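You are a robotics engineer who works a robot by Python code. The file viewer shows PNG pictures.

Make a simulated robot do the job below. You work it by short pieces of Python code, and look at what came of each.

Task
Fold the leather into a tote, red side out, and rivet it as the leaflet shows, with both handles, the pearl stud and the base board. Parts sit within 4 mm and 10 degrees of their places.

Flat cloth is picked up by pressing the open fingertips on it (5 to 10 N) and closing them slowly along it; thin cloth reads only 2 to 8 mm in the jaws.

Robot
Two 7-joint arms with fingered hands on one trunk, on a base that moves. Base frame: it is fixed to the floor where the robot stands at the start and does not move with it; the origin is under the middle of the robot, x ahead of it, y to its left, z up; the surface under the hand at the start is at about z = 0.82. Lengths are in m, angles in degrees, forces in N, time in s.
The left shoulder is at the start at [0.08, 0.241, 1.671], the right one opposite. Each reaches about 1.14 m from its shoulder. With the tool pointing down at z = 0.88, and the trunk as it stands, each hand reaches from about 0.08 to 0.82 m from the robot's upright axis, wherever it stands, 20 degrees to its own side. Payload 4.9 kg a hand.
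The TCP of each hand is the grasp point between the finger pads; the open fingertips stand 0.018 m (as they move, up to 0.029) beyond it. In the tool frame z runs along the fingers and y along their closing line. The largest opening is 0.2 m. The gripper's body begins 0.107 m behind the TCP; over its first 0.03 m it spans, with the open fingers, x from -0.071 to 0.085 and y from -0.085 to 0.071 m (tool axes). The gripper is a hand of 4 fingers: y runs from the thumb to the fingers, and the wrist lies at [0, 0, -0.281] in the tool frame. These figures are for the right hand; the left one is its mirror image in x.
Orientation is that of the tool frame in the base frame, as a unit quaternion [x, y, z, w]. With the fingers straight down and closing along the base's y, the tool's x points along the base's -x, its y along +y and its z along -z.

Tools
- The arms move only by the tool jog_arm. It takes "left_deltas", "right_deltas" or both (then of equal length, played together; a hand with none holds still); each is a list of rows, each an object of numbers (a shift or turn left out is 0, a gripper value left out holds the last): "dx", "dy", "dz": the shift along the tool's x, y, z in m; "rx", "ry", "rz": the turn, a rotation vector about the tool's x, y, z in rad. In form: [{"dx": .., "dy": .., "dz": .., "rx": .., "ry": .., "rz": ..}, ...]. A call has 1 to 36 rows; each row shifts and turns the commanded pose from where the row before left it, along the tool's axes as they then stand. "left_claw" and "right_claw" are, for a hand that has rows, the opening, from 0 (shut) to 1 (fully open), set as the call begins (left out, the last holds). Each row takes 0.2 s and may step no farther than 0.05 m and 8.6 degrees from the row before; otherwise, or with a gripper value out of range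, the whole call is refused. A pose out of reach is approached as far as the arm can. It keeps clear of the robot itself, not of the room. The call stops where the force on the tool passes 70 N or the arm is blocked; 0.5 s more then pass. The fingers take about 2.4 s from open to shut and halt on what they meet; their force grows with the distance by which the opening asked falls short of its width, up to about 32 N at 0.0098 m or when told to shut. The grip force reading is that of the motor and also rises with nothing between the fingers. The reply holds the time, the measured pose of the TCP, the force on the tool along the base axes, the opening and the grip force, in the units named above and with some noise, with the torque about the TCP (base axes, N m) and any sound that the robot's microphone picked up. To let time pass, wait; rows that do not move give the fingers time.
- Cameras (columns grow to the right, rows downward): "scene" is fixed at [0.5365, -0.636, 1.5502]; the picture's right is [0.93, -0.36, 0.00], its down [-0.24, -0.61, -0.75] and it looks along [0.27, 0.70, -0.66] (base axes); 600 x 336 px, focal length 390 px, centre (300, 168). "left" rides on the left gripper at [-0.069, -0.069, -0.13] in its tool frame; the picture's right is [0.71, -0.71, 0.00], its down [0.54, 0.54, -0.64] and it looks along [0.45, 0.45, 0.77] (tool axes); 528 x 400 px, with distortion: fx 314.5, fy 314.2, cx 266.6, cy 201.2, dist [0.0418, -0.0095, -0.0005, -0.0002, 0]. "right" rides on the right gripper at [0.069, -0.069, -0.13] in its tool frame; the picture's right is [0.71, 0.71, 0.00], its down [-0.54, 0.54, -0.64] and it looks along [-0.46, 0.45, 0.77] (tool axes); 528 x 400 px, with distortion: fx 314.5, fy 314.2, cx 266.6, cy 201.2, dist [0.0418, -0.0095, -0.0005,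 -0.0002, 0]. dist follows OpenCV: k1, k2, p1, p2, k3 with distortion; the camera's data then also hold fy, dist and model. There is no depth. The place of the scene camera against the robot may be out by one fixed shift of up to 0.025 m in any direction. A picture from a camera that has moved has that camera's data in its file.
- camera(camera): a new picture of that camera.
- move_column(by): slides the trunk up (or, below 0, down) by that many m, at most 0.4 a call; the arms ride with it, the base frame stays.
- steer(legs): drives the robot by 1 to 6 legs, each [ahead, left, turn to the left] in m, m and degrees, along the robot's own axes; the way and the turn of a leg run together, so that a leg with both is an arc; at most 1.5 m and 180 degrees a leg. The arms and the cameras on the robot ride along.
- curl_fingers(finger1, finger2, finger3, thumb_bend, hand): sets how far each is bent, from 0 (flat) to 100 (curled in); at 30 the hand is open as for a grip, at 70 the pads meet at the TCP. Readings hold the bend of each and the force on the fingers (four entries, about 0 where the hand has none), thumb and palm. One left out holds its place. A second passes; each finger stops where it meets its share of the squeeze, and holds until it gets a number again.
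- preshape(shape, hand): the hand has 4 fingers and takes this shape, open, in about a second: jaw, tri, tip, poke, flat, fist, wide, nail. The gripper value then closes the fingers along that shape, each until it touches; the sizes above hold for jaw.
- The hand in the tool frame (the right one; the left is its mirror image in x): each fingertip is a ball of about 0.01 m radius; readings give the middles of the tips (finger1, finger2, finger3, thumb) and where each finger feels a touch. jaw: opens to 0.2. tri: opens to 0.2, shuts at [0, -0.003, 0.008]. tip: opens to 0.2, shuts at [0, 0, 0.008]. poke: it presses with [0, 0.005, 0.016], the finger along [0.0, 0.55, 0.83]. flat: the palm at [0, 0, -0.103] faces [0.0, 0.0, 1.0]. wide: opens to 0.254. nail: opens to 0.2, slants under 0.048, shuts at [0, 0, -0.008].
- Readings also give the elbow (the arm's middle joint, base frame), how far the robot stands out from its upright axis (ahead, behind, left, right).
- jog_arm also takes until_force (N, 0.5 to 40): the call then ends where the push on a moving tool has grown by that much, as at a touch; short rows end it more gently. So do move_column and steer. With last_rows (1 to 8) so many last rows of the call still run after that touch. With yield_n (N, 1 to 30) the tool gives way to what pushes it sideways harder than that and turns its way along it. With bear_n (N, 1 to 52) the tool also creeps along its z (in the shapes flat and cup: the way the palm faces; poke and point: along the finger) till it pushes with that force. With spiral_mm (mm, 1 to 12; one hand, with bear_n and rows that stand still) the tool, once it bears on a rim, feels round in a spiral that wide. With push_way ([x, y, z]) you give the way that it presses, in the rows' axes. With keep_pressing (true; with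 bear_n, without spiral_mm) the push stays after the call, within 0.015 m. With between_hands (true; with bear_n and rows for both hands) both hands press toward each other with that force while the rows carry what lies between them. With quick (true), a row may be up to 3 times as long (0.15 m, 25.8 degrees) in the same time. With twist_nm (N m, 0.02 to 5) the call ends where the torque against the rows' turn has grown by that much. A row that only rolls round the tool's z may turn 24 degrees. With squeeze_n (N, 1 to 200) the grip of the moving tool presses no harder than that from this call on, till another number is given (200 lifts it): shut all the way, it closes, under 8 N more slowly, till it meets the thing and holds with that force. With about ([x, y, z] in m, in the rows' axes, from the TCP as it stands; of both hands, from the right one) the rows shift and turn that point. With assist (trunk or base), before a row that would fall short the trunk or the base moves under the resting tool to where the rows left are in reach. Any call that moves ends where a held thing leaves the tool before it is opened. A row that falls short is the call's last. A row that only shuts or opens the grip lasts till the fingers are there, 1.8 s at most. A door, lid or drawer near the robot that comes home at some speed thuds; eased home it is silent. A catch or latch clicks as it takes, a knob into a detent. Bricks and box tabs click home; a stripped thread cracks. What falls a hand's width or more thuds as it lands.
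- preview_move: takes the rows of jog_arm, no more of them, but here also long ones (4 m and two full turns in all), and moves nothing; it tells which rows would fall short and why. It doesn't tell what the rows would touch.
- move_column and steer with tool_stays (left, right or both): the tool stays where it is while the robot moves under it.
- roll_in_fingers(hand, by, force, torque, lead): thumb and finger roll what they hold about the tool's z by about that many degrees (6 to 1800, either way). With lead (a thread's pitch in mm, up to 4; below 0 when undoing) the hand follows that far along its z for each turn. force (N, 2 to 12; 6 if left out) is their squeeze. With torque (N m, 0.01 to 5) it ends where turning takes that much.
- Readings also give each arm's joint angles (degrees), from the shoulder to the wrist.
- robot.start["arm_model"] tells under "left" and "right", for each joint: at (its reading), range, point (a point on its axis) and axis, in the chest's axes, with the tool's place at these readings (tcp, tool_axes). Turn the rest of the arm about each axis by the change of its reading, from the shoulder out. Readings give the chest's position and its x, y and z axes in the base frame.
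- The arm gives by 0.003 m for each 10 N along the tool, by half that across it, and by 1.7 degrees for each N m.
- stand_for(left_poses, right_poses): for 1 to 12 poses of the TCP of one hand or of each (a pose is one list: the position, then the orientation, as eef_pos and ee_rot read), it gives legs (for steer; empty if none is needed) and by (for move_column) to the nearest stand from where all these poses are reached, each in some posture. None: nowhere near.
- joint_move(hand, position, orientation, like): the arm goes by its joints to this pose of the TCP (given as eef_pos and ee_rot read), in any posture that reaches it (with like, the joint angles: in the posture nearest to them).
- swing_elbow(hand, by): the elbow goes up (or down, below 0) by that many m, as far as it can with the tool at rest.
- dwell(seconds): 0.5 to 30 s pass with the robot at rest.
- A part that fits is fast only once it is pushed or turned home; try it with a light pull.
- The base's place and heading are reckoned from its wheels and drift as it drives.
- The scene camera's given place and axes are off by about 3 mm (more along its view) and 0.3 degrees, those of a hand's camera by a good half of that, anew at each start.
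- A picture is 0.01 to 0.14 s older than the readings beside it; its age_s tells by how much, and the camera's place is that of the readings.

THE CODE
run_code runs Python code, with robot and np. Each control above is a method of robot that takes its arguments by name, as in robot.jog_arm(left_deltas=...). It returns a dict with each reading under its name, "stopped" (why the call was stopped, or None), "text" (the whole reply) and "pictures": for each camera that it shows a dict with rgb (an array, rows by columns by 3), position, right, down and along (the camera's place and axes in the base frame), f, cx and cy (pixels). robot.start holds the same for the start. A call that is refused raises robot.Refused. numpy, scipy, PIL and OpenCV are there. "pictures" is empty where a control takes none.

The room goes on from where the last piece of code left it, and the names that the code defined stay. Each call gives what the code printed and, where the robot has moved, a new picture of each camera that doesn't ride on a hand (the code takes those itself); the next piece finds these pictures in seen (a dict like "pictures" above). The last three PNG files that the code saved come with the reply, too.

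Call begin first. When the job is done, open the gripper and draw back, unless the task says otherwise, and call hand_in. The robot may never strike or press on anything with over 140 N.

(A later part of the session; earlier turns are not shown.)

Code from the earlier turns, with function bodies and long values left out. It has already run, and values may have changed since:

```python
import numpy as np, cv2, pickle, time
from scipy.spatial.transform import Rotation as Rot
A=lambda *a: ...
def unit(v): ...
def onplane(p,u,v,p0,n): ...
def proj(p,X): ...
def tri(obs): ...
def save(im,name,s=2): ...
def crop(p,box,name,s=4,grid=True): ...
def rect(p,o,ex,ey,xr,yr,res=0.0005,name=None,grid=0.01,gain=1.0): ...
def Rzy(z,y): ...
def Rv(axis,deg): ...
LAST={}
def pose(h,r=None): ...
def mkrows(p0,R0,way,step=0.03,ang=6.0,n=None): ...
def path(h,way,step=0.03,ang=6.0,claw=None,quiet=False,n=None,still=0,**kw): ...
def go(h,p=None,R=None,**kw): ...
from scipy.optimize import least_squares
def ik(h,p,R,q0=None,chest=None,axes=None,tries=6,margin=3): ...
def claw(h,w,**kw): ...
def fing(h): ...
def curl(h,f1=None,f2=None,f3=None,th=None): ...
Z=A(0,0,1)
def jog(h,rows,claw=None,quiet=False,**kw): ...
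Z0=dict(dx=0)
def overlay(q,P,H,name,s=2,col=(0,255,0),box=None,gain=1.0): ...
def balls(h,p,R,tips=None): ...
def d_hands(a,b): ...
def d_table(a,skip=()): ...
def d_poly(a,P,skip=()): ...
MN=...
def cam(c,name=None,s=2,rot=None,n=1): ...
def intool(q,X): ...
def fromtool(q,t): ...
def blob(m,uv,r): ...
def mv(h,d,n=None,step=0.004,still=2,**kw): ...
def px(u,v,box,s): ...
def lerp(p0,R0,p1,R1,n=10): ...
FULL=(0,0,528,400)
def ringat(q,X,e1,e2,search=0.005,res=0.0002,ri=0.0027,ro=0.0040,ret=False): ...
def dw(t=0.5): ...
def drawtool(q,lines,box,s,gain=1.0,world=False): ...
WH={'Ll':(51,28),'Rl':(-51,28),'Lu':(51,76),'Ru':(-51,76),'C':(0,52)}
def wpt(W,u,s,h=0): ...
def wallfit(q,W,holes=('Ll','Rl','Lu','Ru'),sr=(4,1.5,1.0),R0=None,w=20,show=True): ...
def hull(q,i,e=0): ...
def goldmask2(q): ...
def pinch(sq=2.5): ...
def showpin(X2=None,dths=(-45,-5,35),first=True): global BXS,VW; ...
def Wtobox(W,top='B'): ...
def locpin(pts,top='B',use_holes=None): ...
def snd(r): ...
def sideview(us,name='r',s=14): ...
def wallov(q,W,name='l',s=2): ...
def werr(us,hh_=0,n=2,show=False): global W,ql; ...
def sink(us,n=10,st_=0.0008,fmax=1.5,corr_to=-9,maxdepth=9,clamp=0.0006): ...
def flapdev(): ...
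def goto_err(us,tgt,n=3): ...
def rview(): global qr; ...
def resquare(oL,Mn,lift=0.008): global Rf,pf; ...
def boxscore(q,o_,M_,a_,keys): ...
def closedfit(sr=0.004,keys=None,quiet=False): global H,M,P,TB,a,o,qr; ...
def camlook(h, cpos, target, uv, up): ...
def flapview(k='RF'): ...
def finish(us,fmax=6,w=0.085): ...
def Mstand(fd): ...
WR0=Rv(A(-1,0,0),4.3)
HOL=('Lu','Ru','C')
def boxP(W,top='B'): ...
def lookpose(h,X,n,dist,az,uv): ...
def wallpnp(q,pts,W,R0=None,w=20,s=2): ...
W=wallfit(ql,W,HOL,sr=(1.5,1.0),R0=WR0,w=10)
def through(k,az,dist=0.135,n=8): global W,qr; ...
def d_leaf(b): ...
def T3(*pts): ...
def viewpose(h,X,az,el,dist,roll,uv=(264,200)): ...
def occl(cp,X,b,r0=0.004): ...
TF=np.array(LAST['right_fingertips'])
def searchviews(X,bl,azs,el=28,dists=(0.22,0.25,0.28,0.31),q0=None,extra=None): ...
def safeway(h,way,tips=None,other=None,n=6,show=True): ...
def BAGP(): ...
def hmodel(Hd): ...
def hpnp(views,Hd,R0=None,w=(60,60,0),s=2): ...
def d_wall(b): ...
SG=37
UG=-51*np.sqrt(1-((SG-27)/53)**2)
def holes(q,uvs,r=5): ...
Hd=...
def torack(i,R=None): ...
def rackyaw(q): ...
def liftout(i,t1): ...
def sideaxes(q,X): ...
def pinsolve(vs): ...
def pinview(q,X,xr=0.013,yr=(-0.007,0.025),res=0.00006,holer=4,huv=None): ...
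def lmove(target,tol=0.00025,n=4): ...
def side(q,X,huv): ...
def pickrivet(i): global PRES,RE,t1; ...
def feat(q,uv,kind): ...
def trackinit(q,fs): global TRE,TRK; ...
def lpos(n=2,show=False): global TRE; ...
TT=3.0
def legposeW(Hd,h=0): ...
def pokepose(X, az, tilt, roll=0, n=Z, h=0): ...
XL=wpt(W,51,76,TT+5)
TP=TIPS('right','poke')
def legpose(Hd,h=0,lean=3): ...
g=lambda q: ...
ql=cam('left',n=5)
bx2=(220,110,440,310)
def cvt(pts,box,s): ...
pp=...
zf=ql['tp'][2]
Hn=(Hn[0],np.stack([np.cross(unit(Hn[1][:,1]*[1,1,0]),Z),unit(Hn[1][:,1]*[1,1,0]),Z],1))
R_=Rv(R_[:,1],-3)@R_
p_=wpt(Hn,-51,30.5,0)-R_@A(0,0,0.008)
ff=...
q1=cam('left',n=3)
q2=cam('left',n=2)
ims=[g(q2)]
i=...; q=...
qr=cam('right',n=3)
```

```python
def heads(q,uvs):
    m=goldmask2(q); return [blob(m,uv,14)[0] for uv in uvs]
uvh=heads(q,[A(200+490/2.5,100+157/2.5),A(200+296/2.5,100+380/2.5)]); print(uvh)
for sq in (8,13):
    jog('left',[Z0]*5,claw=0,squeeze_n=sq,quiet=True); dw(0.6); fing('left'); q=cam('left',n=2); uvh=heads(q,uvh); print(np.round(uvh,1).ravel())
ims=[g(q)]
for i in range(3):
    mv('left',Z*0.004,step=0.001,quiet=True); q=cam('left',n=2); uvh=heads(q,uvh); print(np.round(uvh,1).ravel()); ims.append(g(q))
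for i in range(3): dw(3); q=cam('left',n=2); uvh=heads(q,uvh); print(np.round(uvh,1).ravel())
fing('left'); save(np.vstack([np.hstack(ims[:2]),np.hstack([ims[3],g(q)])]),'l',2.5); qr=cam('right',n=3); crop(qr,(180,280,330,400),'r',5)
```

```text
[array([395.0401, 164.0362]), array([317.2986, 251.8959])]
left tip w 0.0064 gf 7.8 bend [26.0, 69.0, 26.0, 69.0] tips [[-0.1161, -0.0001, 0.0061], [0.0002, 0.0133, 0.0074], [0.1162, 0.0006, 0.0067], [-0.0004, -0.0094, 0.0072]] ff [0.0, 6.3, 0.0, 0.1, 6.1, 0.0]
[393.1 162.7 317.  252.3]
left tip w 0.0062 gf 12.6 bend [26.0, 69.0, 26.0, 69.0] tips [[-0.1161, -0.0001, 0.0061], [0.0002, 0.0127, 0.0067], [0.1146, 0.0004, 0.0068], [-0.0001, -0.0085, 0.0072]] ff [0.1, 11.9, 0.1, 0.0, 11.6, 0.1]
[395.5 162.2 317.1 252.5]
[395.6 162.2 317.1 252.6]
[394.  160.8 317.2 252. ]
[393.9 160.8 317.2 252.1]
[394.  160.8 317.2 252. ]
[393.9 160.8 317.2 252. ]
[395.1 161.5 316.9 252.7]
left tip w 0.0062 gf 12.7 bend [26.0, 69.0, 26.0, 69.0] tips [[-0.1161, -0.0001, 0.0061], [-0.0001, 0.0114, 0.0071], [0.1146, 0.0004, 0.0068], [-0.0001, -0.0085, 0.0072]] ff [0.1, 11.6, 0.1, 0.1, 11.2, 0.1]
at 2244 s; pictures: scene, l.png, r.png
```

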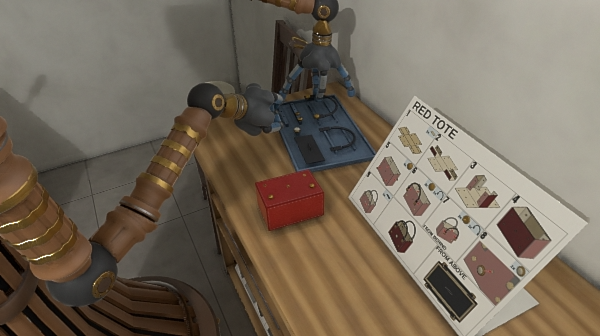

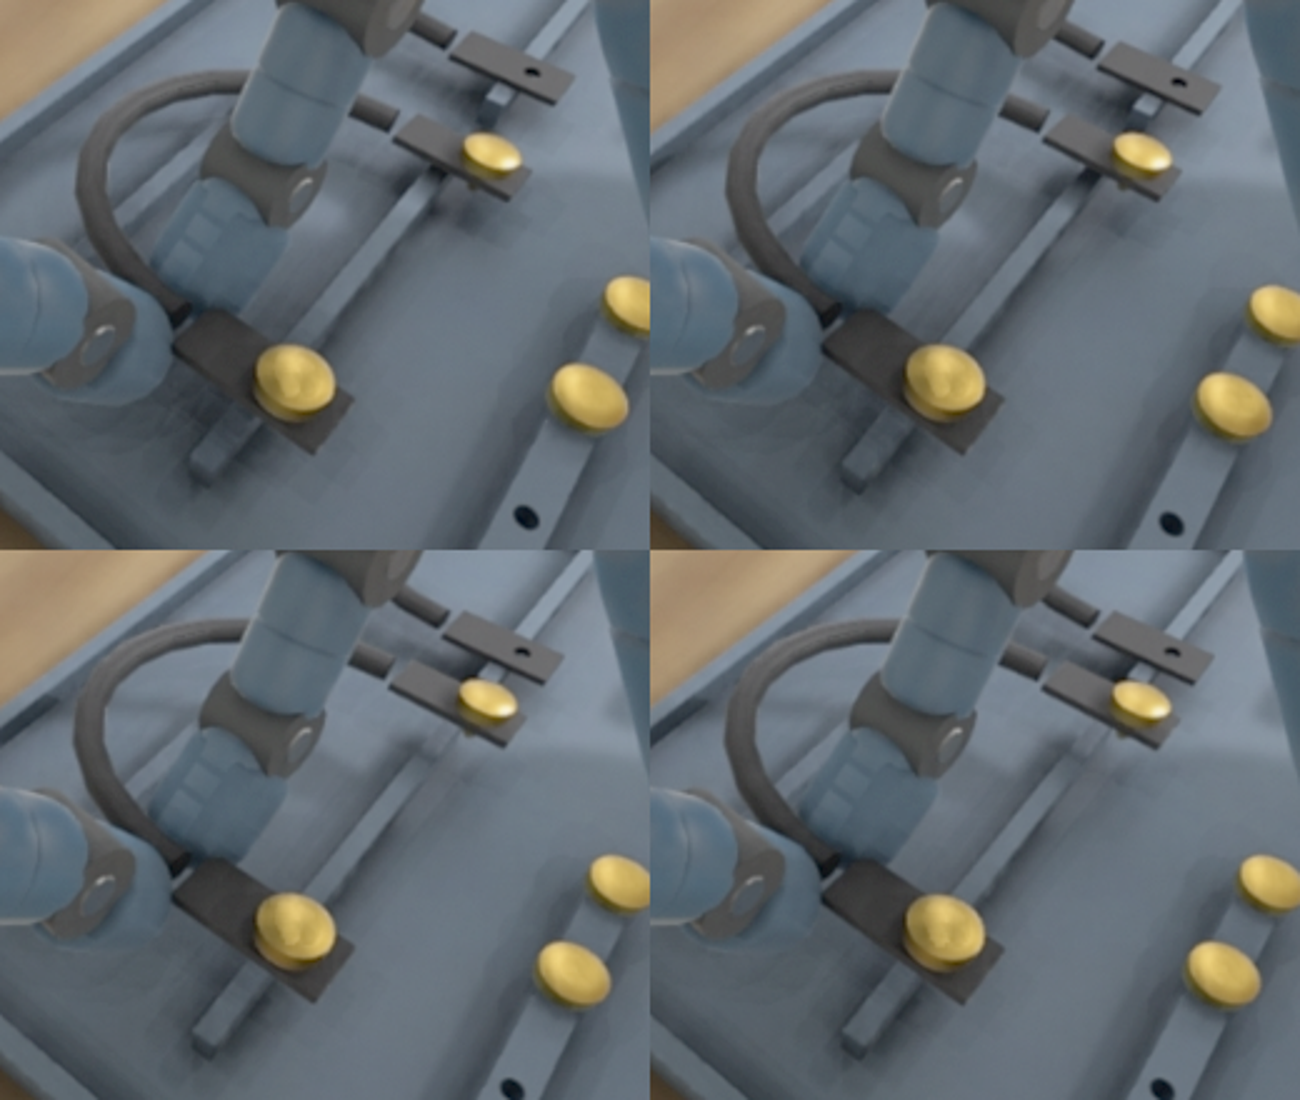

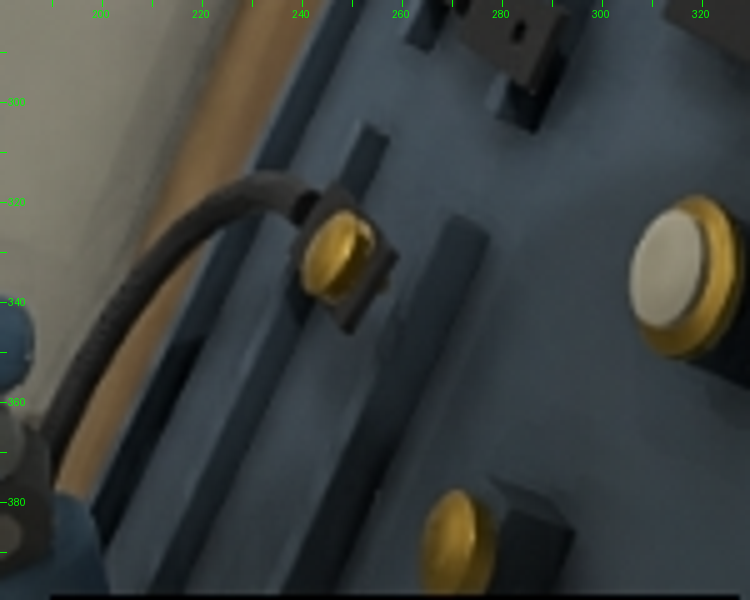

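```python
mv('left',Z*0.025,step=0.003,quiet=True)
for k in range(6):
    curl('left',0,None,0,None); q=cam('left',n=2); uvh=heads(q,uvh); print(np.round(uvh,1).ravel(),LAST['left_bend'],LAST['left_finger forces'])
    if max(LAST['left_bend'][0],LAST['left_bend'][2])<3: break
ql=cam('left',n=5); save(drawtool(ql,[],bx2,5,1.8),'l',1); qr=cam('right','r',2,n=3)
```

```text
[395.  161.8 316.7 252.8] [17.0, 69.0, 15.0, 69.0] [0.0, 11.6, 0.0, 0.1, 11.3, 0.0]
[395.  161.8 316.7 252.8] [6.0, 69.0, 2.0, 69.0] [0.1, 11.6, 0.1, 0.0, 11.3, 0.1]
[395.1 161.8 316.8 252.8] [6.0, 69.0, 2.0, 69.0] [0.0, 11.6, 0.1, 0.0, 11.3, 0.1]
[395.  161.7 316.7 252.8] [6.0, 69.0, 2.0, 69.0] [0.0, 11.6, 0.0, 0.0, 11.3, 0.0]
[395.  161.8 316.8 252.8] [6.0, 69.0, 2.0, 69.0] [0.0, 11.6, 0.1, 0.1, 11.3, 0.1]
[395.  161.8 316.7 252.8] [6.0, 69.0, 2.0, 69.0] [0.0, 11.6, 0.0, 0.0, 11.3, 0.1]
at 2254 s; pictures: scene, l.png, r.png
```

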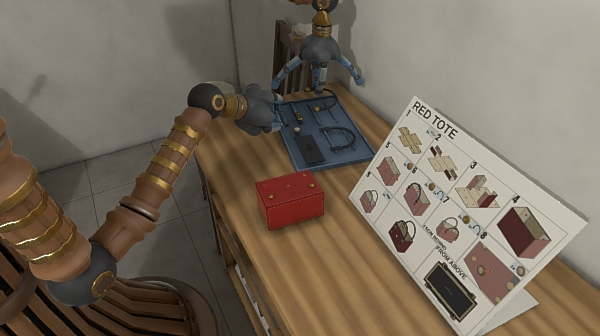

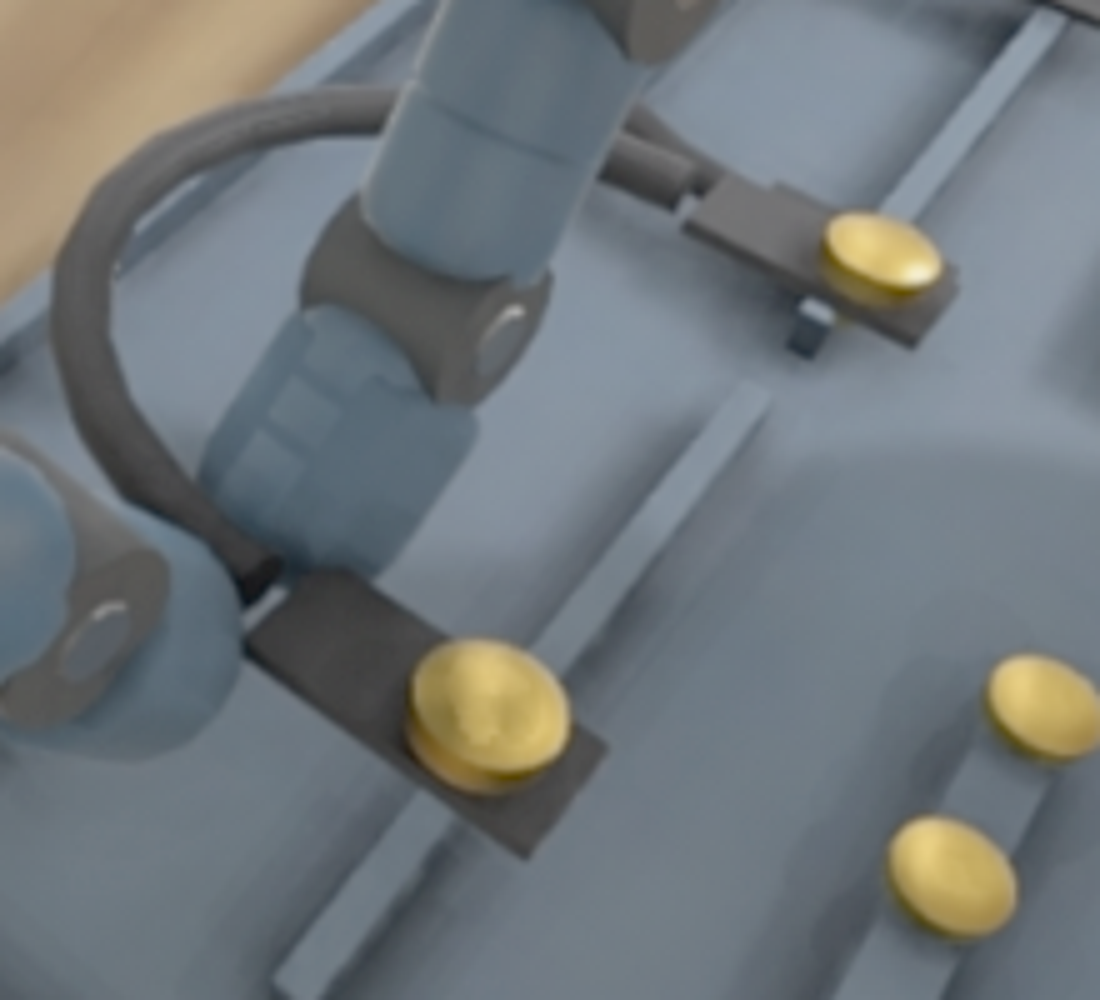

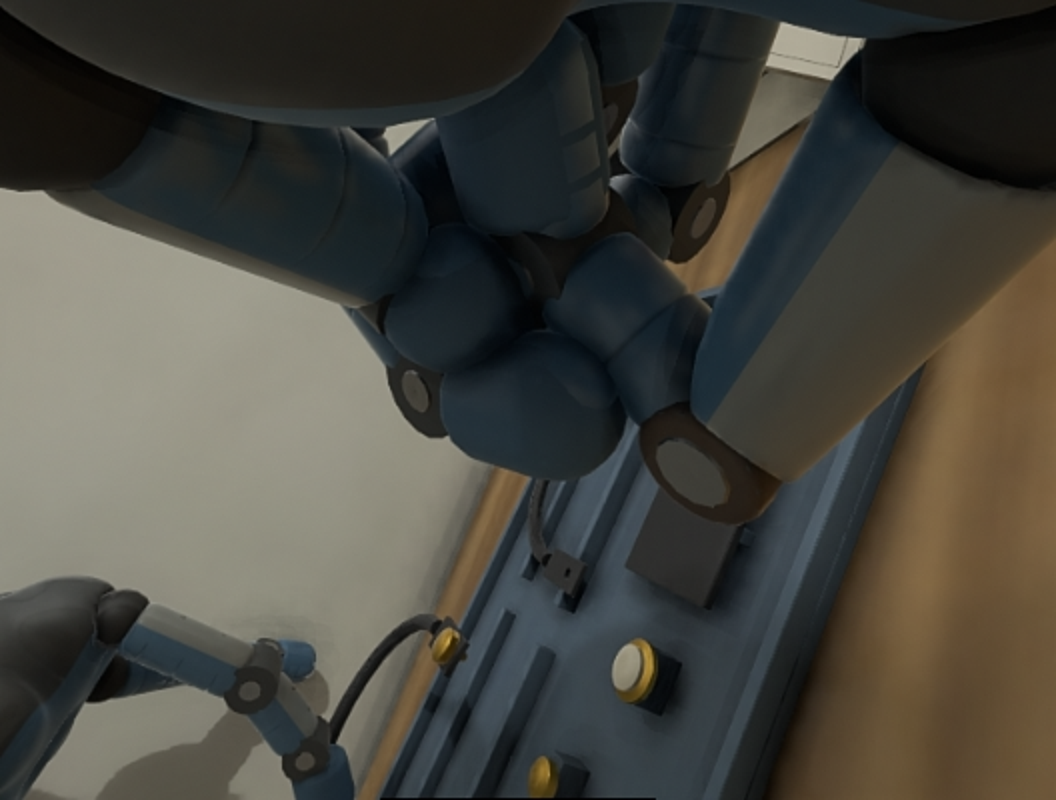

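```python
TS=np.linspace(0,np.pi,200); ARC=np.stack([51*np.cos(TS),28+55*np.sin(TS),-1.5+0*TS],1)/1000
def hfit(views,Hd,w=(5,5,0),extra=None):
    def mk(y): return Hd[0]+y[:3],Rot.from_rotvec(y[3:]).as_matrix()@Hd[1]
    def f(y):
        Hn=mk(y); r=[]
        for q,pts,arc,box,s in views:
            for k,uv in pts.items(): r+=list(proj(q,wpt(Hn,*k))-px(*uv,box,s))
            C=proj(q,Hn[0]+ARC@Hn[1].T)
            for uv in arc:
                x=px(*uv,box,s); i=np.clip(np.linalg.norm(C-x,axis=1).argmin(),1,198); t=unit(C[i+1]-C[i-1]); r.append((x-C[i])@A(-t[1],t[0]))
        return np.r_[r,Rot.from_matrix(Hd[1].T@Hn[1]).as_rotvec()*w,extra(Hn) if extra else []]
    r=least_squares(f,np.zeros(6),x_scale=[.001]*3+[.01]*3); Hn=mk(r.x); print('res',np.round(r.fun,1),'\no',Hn[0],'u',np.round(Hn[1][:,0],3),'s',np.round(Hn[1][:,1],3),'n',np.round(Hn[1][:,2],3)); return Hn
H0=(Hn[0]+Z*0.045,Hn[1])
Hh=hfit([(ql,{(-59,24):(243,643),(-43,-11):(608,747),(-59,-11):(527,851),(59,24):(735,172),(43,24):(683,224),(59,-11):(960,285),(43,-11):(914,342)},[(125,445),(82,330),(150,178),(340,108),(640,170)],bx2,5)],H0,extra=lambda Hn:(intool(ql,wpt(Hn,-51,31,-1.5))[1:]-[0.0015,0.011])*[300,200])
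print('pinch at',intool(ql,wpt(Hh,-51,31,-1.5))*1000)
THd=(intool(ql,Hh[0]),ql['tR'].T@Hh[1])
def toolforH(Ht,T=None):
    T=T or THd; R=Ht[1]@T[1].T; return Ht[0]-R@T[0],R
pLt,RLt=toolforH((wpt(W,0,76,TT),W[1])); blT=balls('left',pLt,RLt); print(pLt,np.round(RLt[:,2],3),ik('left',pLt,RLt,[34,59,-101,116,58,-91,74],tries=1),d_poly(blT,BAGP()),d_poly(blT,BAGP(),skip=('th.tip','f2.tip','th.2','f2.2')),d_table(blT))
for az in (-60,-45,-30):
    p_,R_=pokepose(XL,az,35,0); b=balls('right',p_,R_,TP); print(az,d_hands(b,blT),d_poly(b,BAGP(),skip=('th.tip','th.2')))
```

```text
res [ 0.1 -0.2 -0.2 -0.   0.1  0.1 -0.4 -0.1  0.1 -1.1 -0.2  0.5  0.5  0.2 -0.4  0.3 -0.3  0.6  0.   0.1  0.6  0.   0.5  0.5] 
o [0.9637 0.3668 0.8798] u [-0.1   -0.988 -0.118] s [ 0.995 -0.102  0.014] n [-0.026 -0.116  0.993]
pinch at [ 0.0778  3.15   13.3872]
[0.6988 0.0618 0.9084] [ 0.119 -0.133 -0.984] (np.float64(0.0), array([  37.,   57., -104.,  123.,   49.,  -89.,   81.])) (3, 'f2.tip', 'B') (18, 'f2.1', 'B') (69, 'th.tip')
-60 (36, 'f3.0', 'f1.1') (7, 'f2.1', 'B')
-45 (41, 'th.1', 'f2.0') (21, 'f2.2', 'B')
-30 (41, 'th.1', 'f2.0') (31, 'f2.2', 'B')
at 2254 s; pictures: none, as the robot has not moved
```

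```python
XM=wpt(W,0,66,0); TG=[wpt(W,51,76,8),wpt(W,-51,76,8),wpt(W,66,30),wpt(W,-66,30),wpt(W,0,4),wpt(W,0,91)]
blT2=balls('left',pLt+Z*0.012,RLt); res=[]
for az in [-120,-100,-80,-60,-40]:
  for el in (35,50,62):
    for dist in (0.23,0.27):
      for roll in range(0,360,30):
        p_,R_=viewpose('right',XM,az,el,dist,roll,(264,320)); b=balls('right',p_,R_,TF); cp=p_+R_@MN['right'][0]
        m=(d_table(b)[0],d_poly(b,BAGP())[0],d_leaf(b),min(d_hands(b,blT)[0],d_hands(b,blT2)[0]))
        if min(m)<20: continue
        oc=[min(occl(cp,x,b),occl(cp,x,blT)) for x in TG]
        Mw=R_@MN['right'][1]; c_=(np.array(TG)-cp)@Mw; inv=(np.abs(c_[:,0]/c_[:,2])<0.8)&(np.abs(c_[:,1]/c_[:,2])<0.6)
        if min(oc[:2])>6 and inv[:2].all():
            e,q=ik('right',p_,R_,[30,35,-65,100,60,-90,40],tries=1,margin=6)
            if e<1: res.append((dist,az,el,roll,m,oc,int(inv.sum()),q))
for r_ in sorted(res,key=lambda x:(x[0],-min(x[5])))[:25]: print(r_)
```

```text
(0.23, -40, 35, 150, (142, 71, 91, 32), [18, 20, 22, 22, 23, 20], 5, array([  30.,   57.,  -75.,   80.,   93., -109., -108.]))
(0.23, -60, 35, 180, (155, 75, 145, 31), [21, 16, 23, 15, 22, 20], 5, array([  51.,   49.,  -80.,  103.,   87.,  -96., -116.]))
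(0.23, -60, 35, 150, (142, 65, 114, 34), [14, 20, 22, 22, 23, 20], 5, array([  40.,   49.,  -72.,   90.,   89., -105.,  -92.]))
(0.23, -40, 35, 120, (122, 55, 21, 48), [14, 20, 21, 23, 23, 19], 4, array([  22.,   65.,  -84.,   62.,  106., -108.,  -89.]))
(0.23, -40, 50, 120, (142, 66, 92, 26), [13, 20, 22, 23, 23, 19], 4, array([  24.,   62.,  -80.,   78.,   92., -109.,  -75.]))
(0.23, -40, 35, 180, (155, 75, 99, 41), [22, 18, 23, 12, 22, 20], 5, array([  40.,   51.,  -74.,   93.,   88., -106., -133.]))
(0.23, -80, 35, 150, (142, 67, 145, 34), [12, 20, 11, 23, 22, 20], 4, array([ 52.,  46., -78., 101.,  87., -94., -75.]))
(0.23, -60, 62, 120, (146, 69, 126, 25), [12, 20, 11, 23, 23, 19], 4, array([  29.,   56.,  -76.,   91.,   80., -109.,  -49.]))
(0.23, -60, 35, 120, (122, 50, 57, 61), [12, 20, 10, 23, 23, 20], 4, array([  33.,   54.,  -74.,   74.,   98., -106.,  -71.]))
(0.23, -60, 50, 120, (142, 64, 101, 40), [12, 20, 10, 23, 23, 20], 4, array([  31.,   53.,  -71.,   85.,   86., -109.,  -59.]))
(0.23, -40, 50, 90, (119, 46, 26, 57), [10, 20, 9, 23, 23, 19], 4, array([  19.,   64.,  -83.,   62.,  101., -109.,  -56.]))
(0.23, -40, 62, 90, (132, 56, 85, 38), [12, 20, 8, 23, 23, 19], 4, array([  22.,   64.,  -82.,   75.,   92., -108.,  -44.]))
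(0.23, -80, 50, 120, (142, 63, 109, 48), [8, 20, 4, 23, 22, 20], 5, array([  41.,   48.,  -73.,   94.,   84., -103.,  -42.]))
(0.23, -80, 62, 120, (146, 68, 117, 22), [9, 20, 4, 23, 22, 20], 4, array([  36.,   52.,  -75.,   96.,   78., -106.,  -33.]))
(0.23, -80, 35, 120, (122, 52, 99, 69), [7, 20, 2, 23, 22, 20], 5, array([  45.,   43.,  -69.,   88.,   90., -102.,  -55.]))
(0.23, -80, 50, 0, (77, 20, 120, 36), [21, 20, 2, 8, 3, 22], 6, array([  58.,   18.,  -54.,   96.,   77., -107.,   53.]))
(0.23, -80, 62, 0, (101, 30, 136, 33), [21, 20, 1, 7, -1, 22], 6, array([  60.,   21.,  -61.,  105.,   70., -107.,   62.]))
(0.23, -60, 50, 330, (73, 22, 118, 55), [22, 20, 7, 6, -1, 22], 6, array([  57.,   27.,  -62.,   92.,   83., -106.,   73.]))
(0.23, -40, 62, 330, (100, 21, 100, 72), [20, 20, -2, 11, 7, 22], 6, array([  47.,   43.,  -70.,   87.,   87., -105.,   65.]))
(0.23, -60, 62, 0, (101, 20, 98, 62), [16, 20, -4, 16, 8, 22], 6, array([  50.,   39.,  -69.,   90.,   85., -103.,   50.]))
(0.23, -60, 62, 330, (100, 31, 140, 46), [22, 20, 4, 5, -4, 22], 6, array([  58.,   28.,  -66.,  102.,   75., -106.,   79.]))
(0.23, -40, 50, 300, (87, 26, 111, 54), [22, 20, 10, 5, -5, 22], 6, array([  52.,   36.,  -67.,   90.,   86., -106.,   94.]))
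(0.23, -40, 62, 300, (109, 36, 146, 45), [22, 20, 8, 4, -5, 22], 6, array([  54.,   33.,  -67.,  102.,   76., -107.,   97.]))
(0.27, -40, 35, 150, (165, 93, 82, 64), [20, 20, 22, 22, 22, 20], 6, array([  30.,   61.,  -77.,   77.,   97., -109., -110.]))
(0.27, -80, 35, 180, (178, 97, 178, 43), [20, 19, 22, 21, 22, 20], 6, array([ 64.,  56., -90., 114.,  88., -82., -98.]))
at 2254 s; pictures: none, as the robot has not moved
```

```python
VB=viewpose('right',XM,-65,35,0.245,160,(264,320)); print(np.round(VB[0],3),np.round(VB[1][:,2],2),d_hands(balls('right',*VB),blT2))
p0,R0=pose('right'); L_=lerp(p0,R0,VB[0],VB[1],4)
way=[(A(0.80,0.17,1.03),L_[1][1]),(A(0.78,0.03,1.07),L_[2][1]),(A(0.78,-0.08,1.07),L_[3][1]),VB]; r=safeway('right',way)
if r[0]<1 and min(r[1:])>20:
    path('right',way,step=0.025,ang=6,still=2); print(LAST['right_joint angles'])
    qr=cam('right',n=3); W=wallfit(qr,W,HOL,sr=(5,2,1.0),R0=WR0,w=30); wallov(qr,W,'r')
    s0=unit(Hh[1][:,1]*[1,1,0]); Hl=(Hh[0]+Z*0.03+A(-0.02,0,0),np.stack([np.cross(s0,Z),s0,Z],1)); p_,R_=toolforH(Hl); print(d_wall(balls('left',p_,R_))); go('left',p_,R_,step=0.004,ang=1.5,still=2); print(heads(cam('left',n=2),uvh))
```

```text
[ 0.788 -0.017  0.988] [-0.36  0.5  -0.79] (36, 'f2.0', 'palm')
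ik,table,bag,leaf,hands [  0. 100.  81. 137. 192.] [  41.   40.  -61.   97.   79. -112.  -97.]
right t 2260.7 p [ 0.7872 -0.0169  0.985 ] z [-0.358  0.5   -0.789] y [-0.687  0.431  0.585] F [0.5, 0.8, -0.3] w 0.0 gf 0.0 stop: None
[47.0, 47.7, -74.6, 98.9, 87.0, -101.5, -94.9]
wall [-63.1 133.3  81.7] n [0.001 0.065 0.998] segs 35 holes ['C'] med 0.07 p90 0.37
34
left t 2263.2 p [0.9828 0.4163 0.9215] z [-0.081 -0.106 -0.991] y [-0.193 -0.974  0.12 ] F [-0.3, -0.4, 0.3] w 0.1258 gf 11.2 stop: None
[array([394.91  , 161.5942]), array([316.7439, 252.8732])]
at 2263 s; pictures: scene, r.png
```

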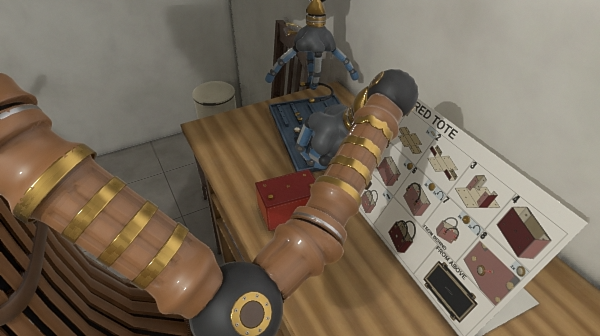

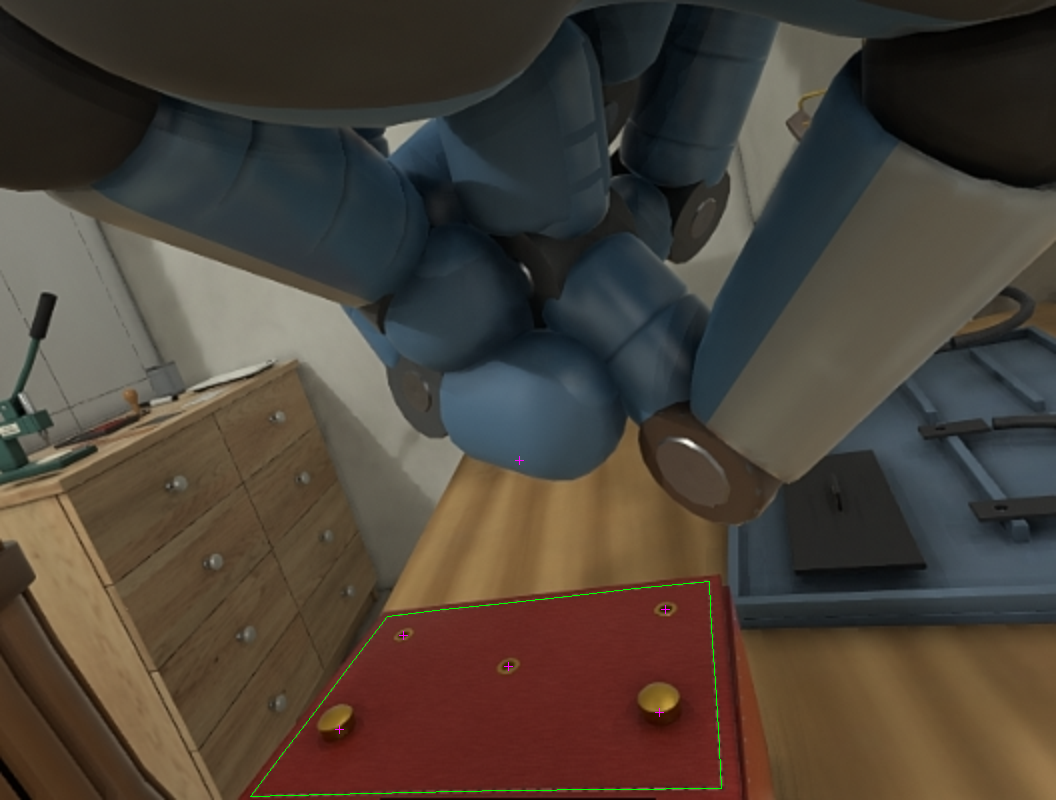

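```python
qref=cam('right',n=8); Wr=wallfit(qref,W,HOL,sr=(2,1.0),R0=WR0,w=30)
def eyes(q,W_,ks=('Ru','Lu','C')):
    ims=[]
    for k in ks:
        im=rect(q,wpt(W_,*WH[k]),W_[1][:,0],W_[1][:,1],(-0.007,0.007),(-0.007,0.007),0.00005,gain=1.5); im[140,::4]=(0,255,0); im[::4,140]=(0,255,0); ims.append(im)
        Y,sc=ringat(q,wpt(W_,*WH[k]),W_[1][:,0],W_[1][:,1],0.002,ri=0.0024,ro=0.0038); print(k,np.round((Y-wpt(W_,*WH[k]))@W_[1]*1000,2),round(sc,2))
    return np.hstack(ims)
save(eyes(qref,Wr),'h',1)
a0=np.degrees(np.arctan2(s0[1],s0[0])); way=[]
for c_,an in [(A(0.92,0.34,0.925),a0+10),(A(0.86,0.28,0.935),a0+40),(A(0.79,0.2,0.935),a0+75)]:
    s_=A(np.cos(np.radians(an)),np.sin(np.radians(an)),0); way.append(toolforH((c_,np.stack([np.cross(s_,Z),s_,Z],1))))
way+=[toolforH((wpt(W,0,150,TT+30),W[1])),toolforH((wpt(W,0,76,TT+20),W[1]))]
r=safeway('left',way,n=4)
if r[0]<1 and r[4]>15:
    path('left',way,step=0.01,ang=3,still=3); ql=cam('left',n=3); print(heads(ql,uvh)); save(ql['rgb'],'l',2); qr=cam('right','r',2,n=3)
```

```text
wall [-62.9 133.4  81.6] n [0.002 0.065 0.998] segs 34 holes ['Lu', 'C'] med 0.06 p90 0.43
Ru [ 1.06 -1.65  0.  ] 0.2
Lu [ 0.21 -1.33 -0.  ] 0.26
C [ 0.79 -1.29  0.  ] 0.29
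ik,table,bag,leaf,hands [  0.  86.  18. 227.  39.] [  40.   45.  -95.  125.   43. -102.   72.]
left t 2275.9 p [0.696  0.0667 0.9282] z [ 0.12  -0.133 -0.984] y [ 0.987 -0.092  0.133] F [0.7, 0.0, -0.3] w 0.1258 gf 11.0 stop: None
[None, None]
at 2276 s; pictures: scene, h.png, l.png, r.png
```

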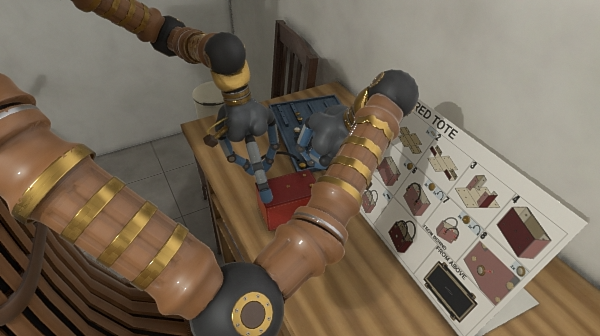

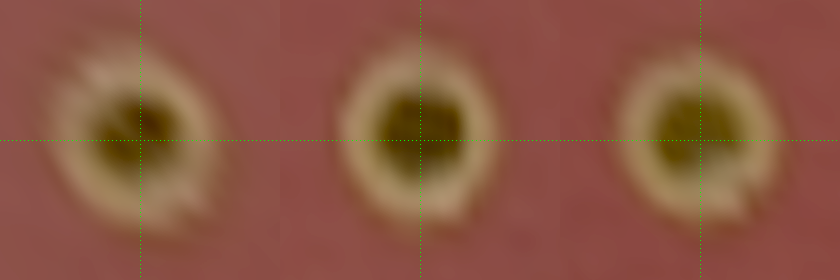

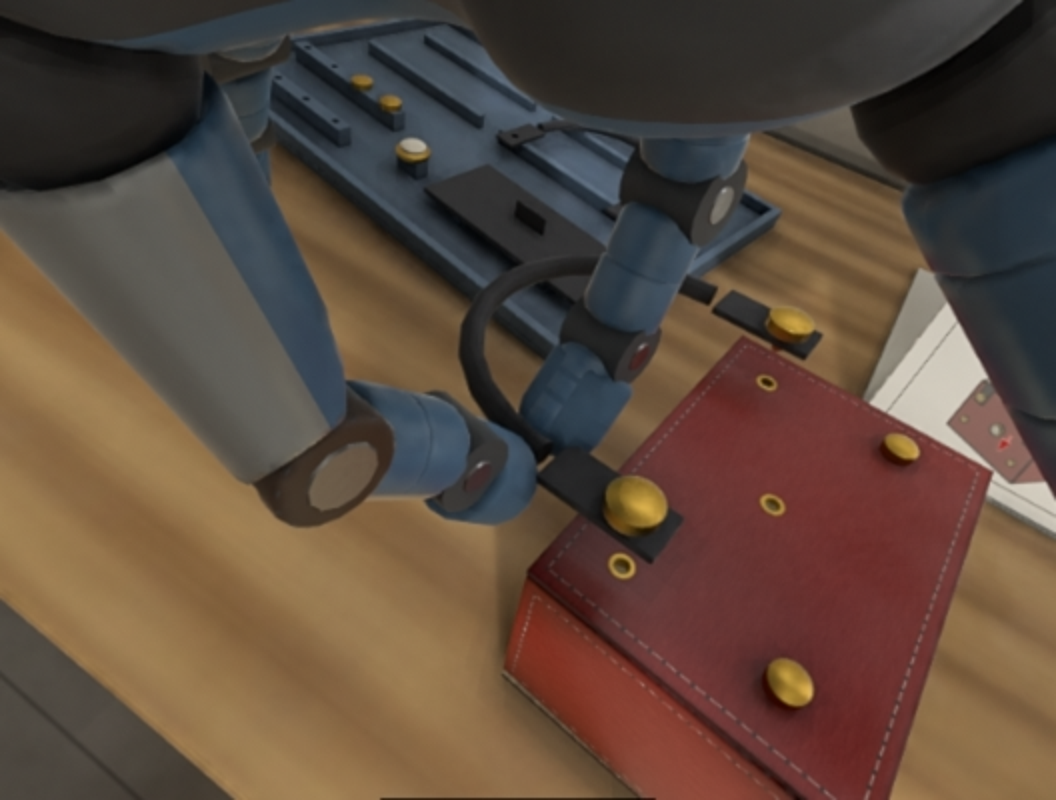

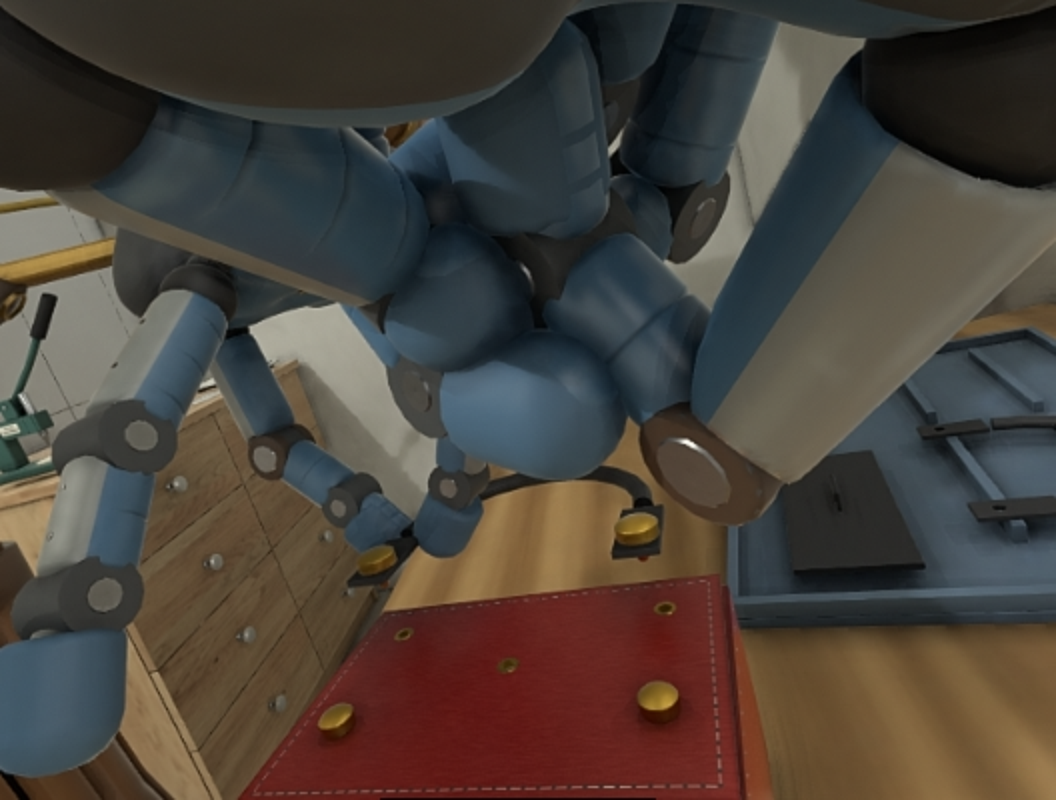

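```python
WI=(np.zeros(3),np.eye(3))
def towall(q,W_):
    p=dict(q); p['position']=(q['position']-W_[0])@W_[1]
    for k in ('right','down','along'): p[k]=q[k]@W_[1]
    return p
HOLL=('C',)
def both(n=3,show=False):
    global ql,qr,W,Wr
    ql=cam('left',n=n); qr=cam('right',n=n); W=wallfit(ql,W,HOLL,sr=(3,1.0),R0=WR0,w=30,show=show); Wr=wallfit(qr,Wr,(),sr=(2,1.0),R0=WR0,w=30,show=show)
    return towall(ql,W),towall(qr,Wr)
def rimfit(qs,c0,r=0.0075,half=100,sr=(3.0,1.2,0.8),ret=False):
    c=A(c0).copy()
    for s_ in sr:
        ob=[]
        for q in qs:
            d=c-q['position']; az=np.arctan2(d[1],d[0]); u0=proj(q,c)
            for t in az+np.radians(np.linspace(-half,half,25)):
                e=A(np.cos(t),np.sin(t),0); p1=proj(q,c+r*e); tg=unit(proj(q,c+r*e+0.0002*np.cross(Z,e))-p1); nn=A(-tg[1],tg[0]); nn*=np.sign(nn@(p1-u0))
                sc=np.linalg.norm(d)/314*1000; w=np.arange(-s_/sc-1.5,s_/sc+1.51,0.1); uv=(p1+w[:,None]*nn).astype(np.float32)
                im=cv2.remap(q['rgb'].astype(np.float32),uv[None,:,0],uv[None,:,1],cv2.INTER_CUBIC)[0]; gg=im[:,1]-0.6*im[:,2]; gr=gg[:-16]-gg[16:]; i=gr.argmax()
                if gr[i]>12 and 0<i<len(gr)-1: ob.append((q,e,nn,p1+w[i+8]*nn))
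        f=lambda y: A([(proj(q,c+y+r*e)-uv)@nn for q,e,nn,uv in ob])
        s=least_squares(f,np.zeros(3),x_scale=0.001,loss='cauchy',f_scale=0.3,jac=lambda y:np.stack([(f(y+d*1e-4)-f(y-d*1e-4))/2e-4 for d in np.eye(3)],1)); c=c+s.x
    return (c,len(ob),np.median(np.abs(s.fun)))
def headov(qs,cs,s=8,r=0.0075):
    t=np.linspace(0,6.283,24)[:,None]; ring=np.cos(t)*A(1,0,0)+np.sin(t)*A(0,1,0); rows=[]
    for q in qs:
        row=[]
        for c,k in zip(cs,('Ru','Lu')):
            u,v=proj(q,c-Z*0.006); sc=s if np.linalg.norm(q['position']-c)>0.19 else s*3//4; hw=240//sc; u=int(np.clip(u,hw,528-hw)); v=int(np.clip(v,hw,400-hw))
            row.append(drawtool(q,[c+r*ring,wpt(WI,*WH[k])+0.0023*ring[::2]],(u-hw,v-hw,u+hw,v+hw),sc,1.5,world=True))
        rows.append(np.hstack(row))
    return np.vstack(rows)
W=wallpnp(ql,{'Ru':(622,566),'Lu':(766,382),'C':(772,504),(66,4):(980,476),(66,91):(746,345)},W,WR0,w=40); HOLL=('Ru','Lu','C')
wl,wr=both(4,True); HOLL=('C',); save(np.vstack([eyes(ql,W),eyes(qr,Wr)]),'h2',1)
CS=[tri([(wl,*px(*a_,FULL,2)),(wr,*px(*b_,FULL,2))]) for a_,b_ in [((637,501),(376,557)),((791,321),(636,525))]]; print(CS); CS=[c[0] for c in CS]
CS=[rimfit([wl,wr],c) for c in CS]; print(CS); CS=[c[0] for c in CS]; save(headov([wl,wr],CS),'h',1)
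```

```text
res [-0.7 -0.3  0.3  0.7  0.6  0.8 -0.3 -1.1  0.3 -0.1]
wall [-65.1 134.3  80.3] n [0.002 0.065 0.998] segs 43 holes ['Ru', 'Lu', 'C'] med 0.05 p90 0.12
wall [-64.6 134.2  82.7] n [0.002 0.065 0.998] segs 45 holes [] med 0.05 p90 0.28
Ru [-0.16 -0.03 -0.  ] 0.46
Lu [-1.21 -0.01  0.  ] 0.27
C [-0.27  0.04  0.  ] 0.34
Ru [ 0.99 -1.24  0.  ] 0.21
Lu [ 0.25 -1.47 -0.  ] 0.24
C [ 0.45 -0.19  0.  ] 0.16
[(array([-0.0537,  0.079 ,  0.0321]), [array([-0. , -0.3]), array([-0.1,  0.1])]), (array([0.0481, 0.0792, 0.03  ]), [array([ 0. , -0.2]), array([-0.1,  0.2])])]
[(array([-0.055 ,  0.0789,  0.0335]), 41, np.float64(0.14852302539612353)), (array([0.0477, 0.0793, 0.031 ]), 38, np.float64(0.19441237774493028))]
at 2276 s; pictures: h2.png, h.png
```

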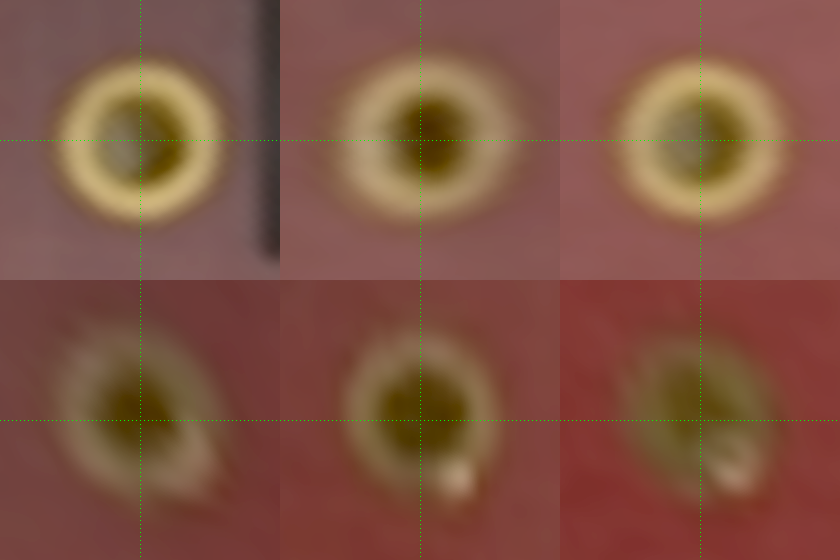

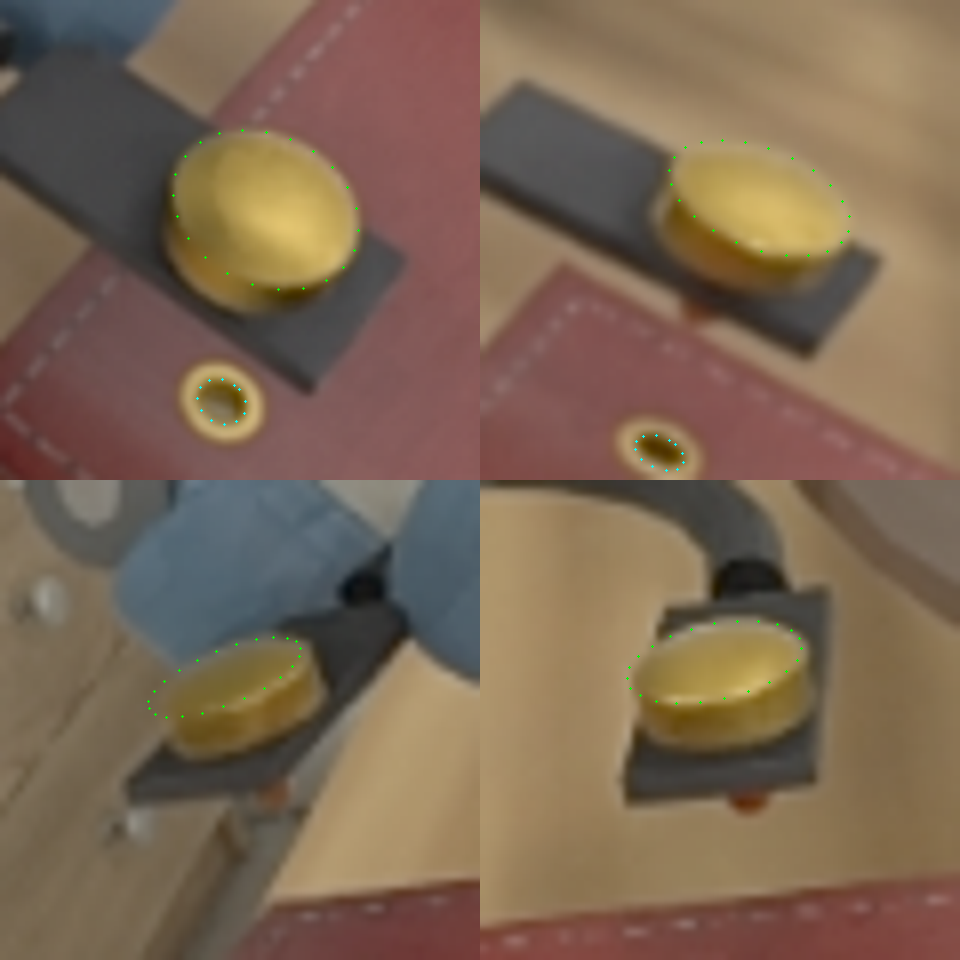

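```python
LP={(-59,24):(243,643),(-43,-11):(608,747),(-59,-11):(527,851),(59,24):(735,172),(43,24):(683,224),(59,-11):(960,285),(43,-11):(914,342)}; LA=[(125,445),(82,330),(150,178),(340,108),(640,170)]
Hw=hfit([(wl,LP,LA,bx2,5),(wr,{},[(492,490),(520,482),(612,474),(632,483),(642,495)],FULL,2)],((CS[0]+CS[1])/2-Z*0.0045,np.eye(3)),w=(1,1,1),extra=lambda Hn:np.r_[(wpt(Hn,-51,0,4.5)-CS[0])*700,(wpt(Hn,51,0,4.5)-CS[1])*1400])
overlay(wr,*hmodel(Hw),'r',4,box=(150,200,400,340))
```

```text
res [-1.  -0.6  0.8 -0.2  0.8  0.3 -0.4  0.2  0.1 -0.9  0.7  0.6  1.5  0.1 -1.5 -1.4 -1.2  0.9  0.4 -0.1 -0.5  0.1 -0.6 -0.9 -0.   0.  -0.   0.7  0.3 -1.3  0.5
 -0.4 -0.7] 
o [-0.003   0.0791  0.0266] u [ 1.    -0.002 -0.012] s [ 0.002  1.    -0.015] n [0.012 0.015 1.   ]
at 2276 s; pictures: r.png
```

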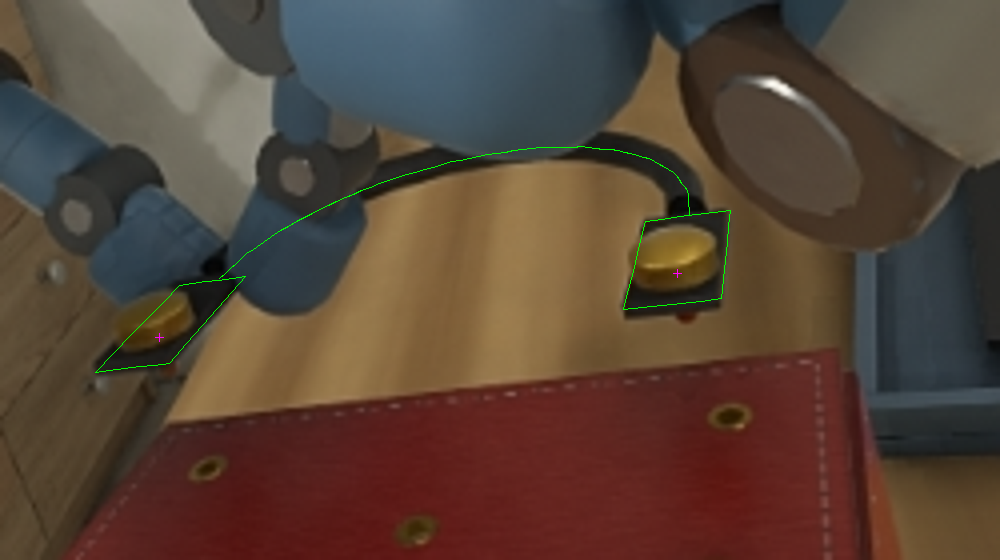

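```python
def hmove(d,rv=(0,0,0),c=None,step=0.002,still=3):
    # d (m) and rv (rad) in wall axes, about wall point c
    p0,R0=pose('left'); c=W[0]+W[1]@(np.mean(CS,0) if c is None else c); Q=Rot.from_rotvec(W[1]@A(rv)).as_matrix()
    return jog('left',mkrows(p0,R0,[(c+Q@(p0-c)+W[1]@A(d),Q@R0)],step,1.0)+[Z0]*still,quiet=True)
def hmeas(n=3,name='h'):
    global CS,wl,wr
    wl,wr=both(n)
    c0=[(fromtool(ql,t)-W[0])@W[1] for t in CT]; R_=[rimfit([wl,wr],c) for c in c0]; CS=[x[0] for x in R_]
    print('R',np.round((CS[0]-A(-0.051,0.076,0))*1000,2),'L',np.round((CS[1]-A(0.051,0.076,0))*1000,2),[(x[1],round(float(x[2]),2)) for x in R_],'F',LAST['left_ft_force'])
    if name: save(headov([wl,wr],CS),name,1)
CT=[intool(ql,W[0]+W[1]@c) for c in CS]
hmove(A(0.003,-0.003,-0.013),(0.015,-0.017,-0.002)); hmeas()
```

```text
R [-0.56  0.26 18.77] L [-0.36  0.36 18.39] [(50, 0.3), (28, 0.25)] F [0.3, -0.7, -0.5]
at 2279 s; pictures: scene, h.png
```

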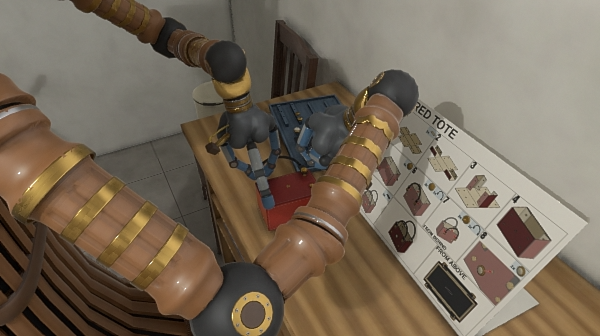

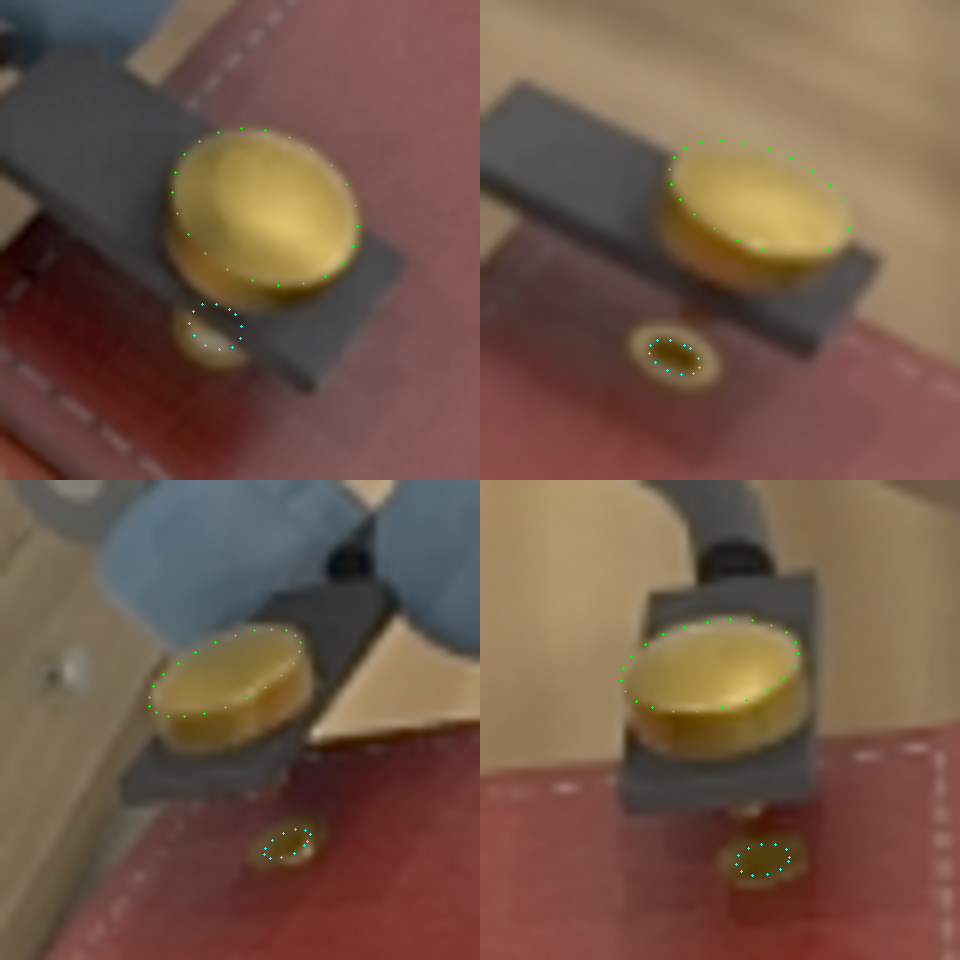

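```python
CT=[intool(ql,W[0]+W[1]@c) for c in CS]
hmove(A(0.0004,-0.0003,-0.003),step=0.001); hmeas(4)
```

```text
R [-0.13  0.85 16.41] L [ 0.05  0.97 15.98] [(44, 0.23), (30, 0.2)] F [-0.2, 0.4, 0.3]
at 2281 s; pictures: scene, h.png
```

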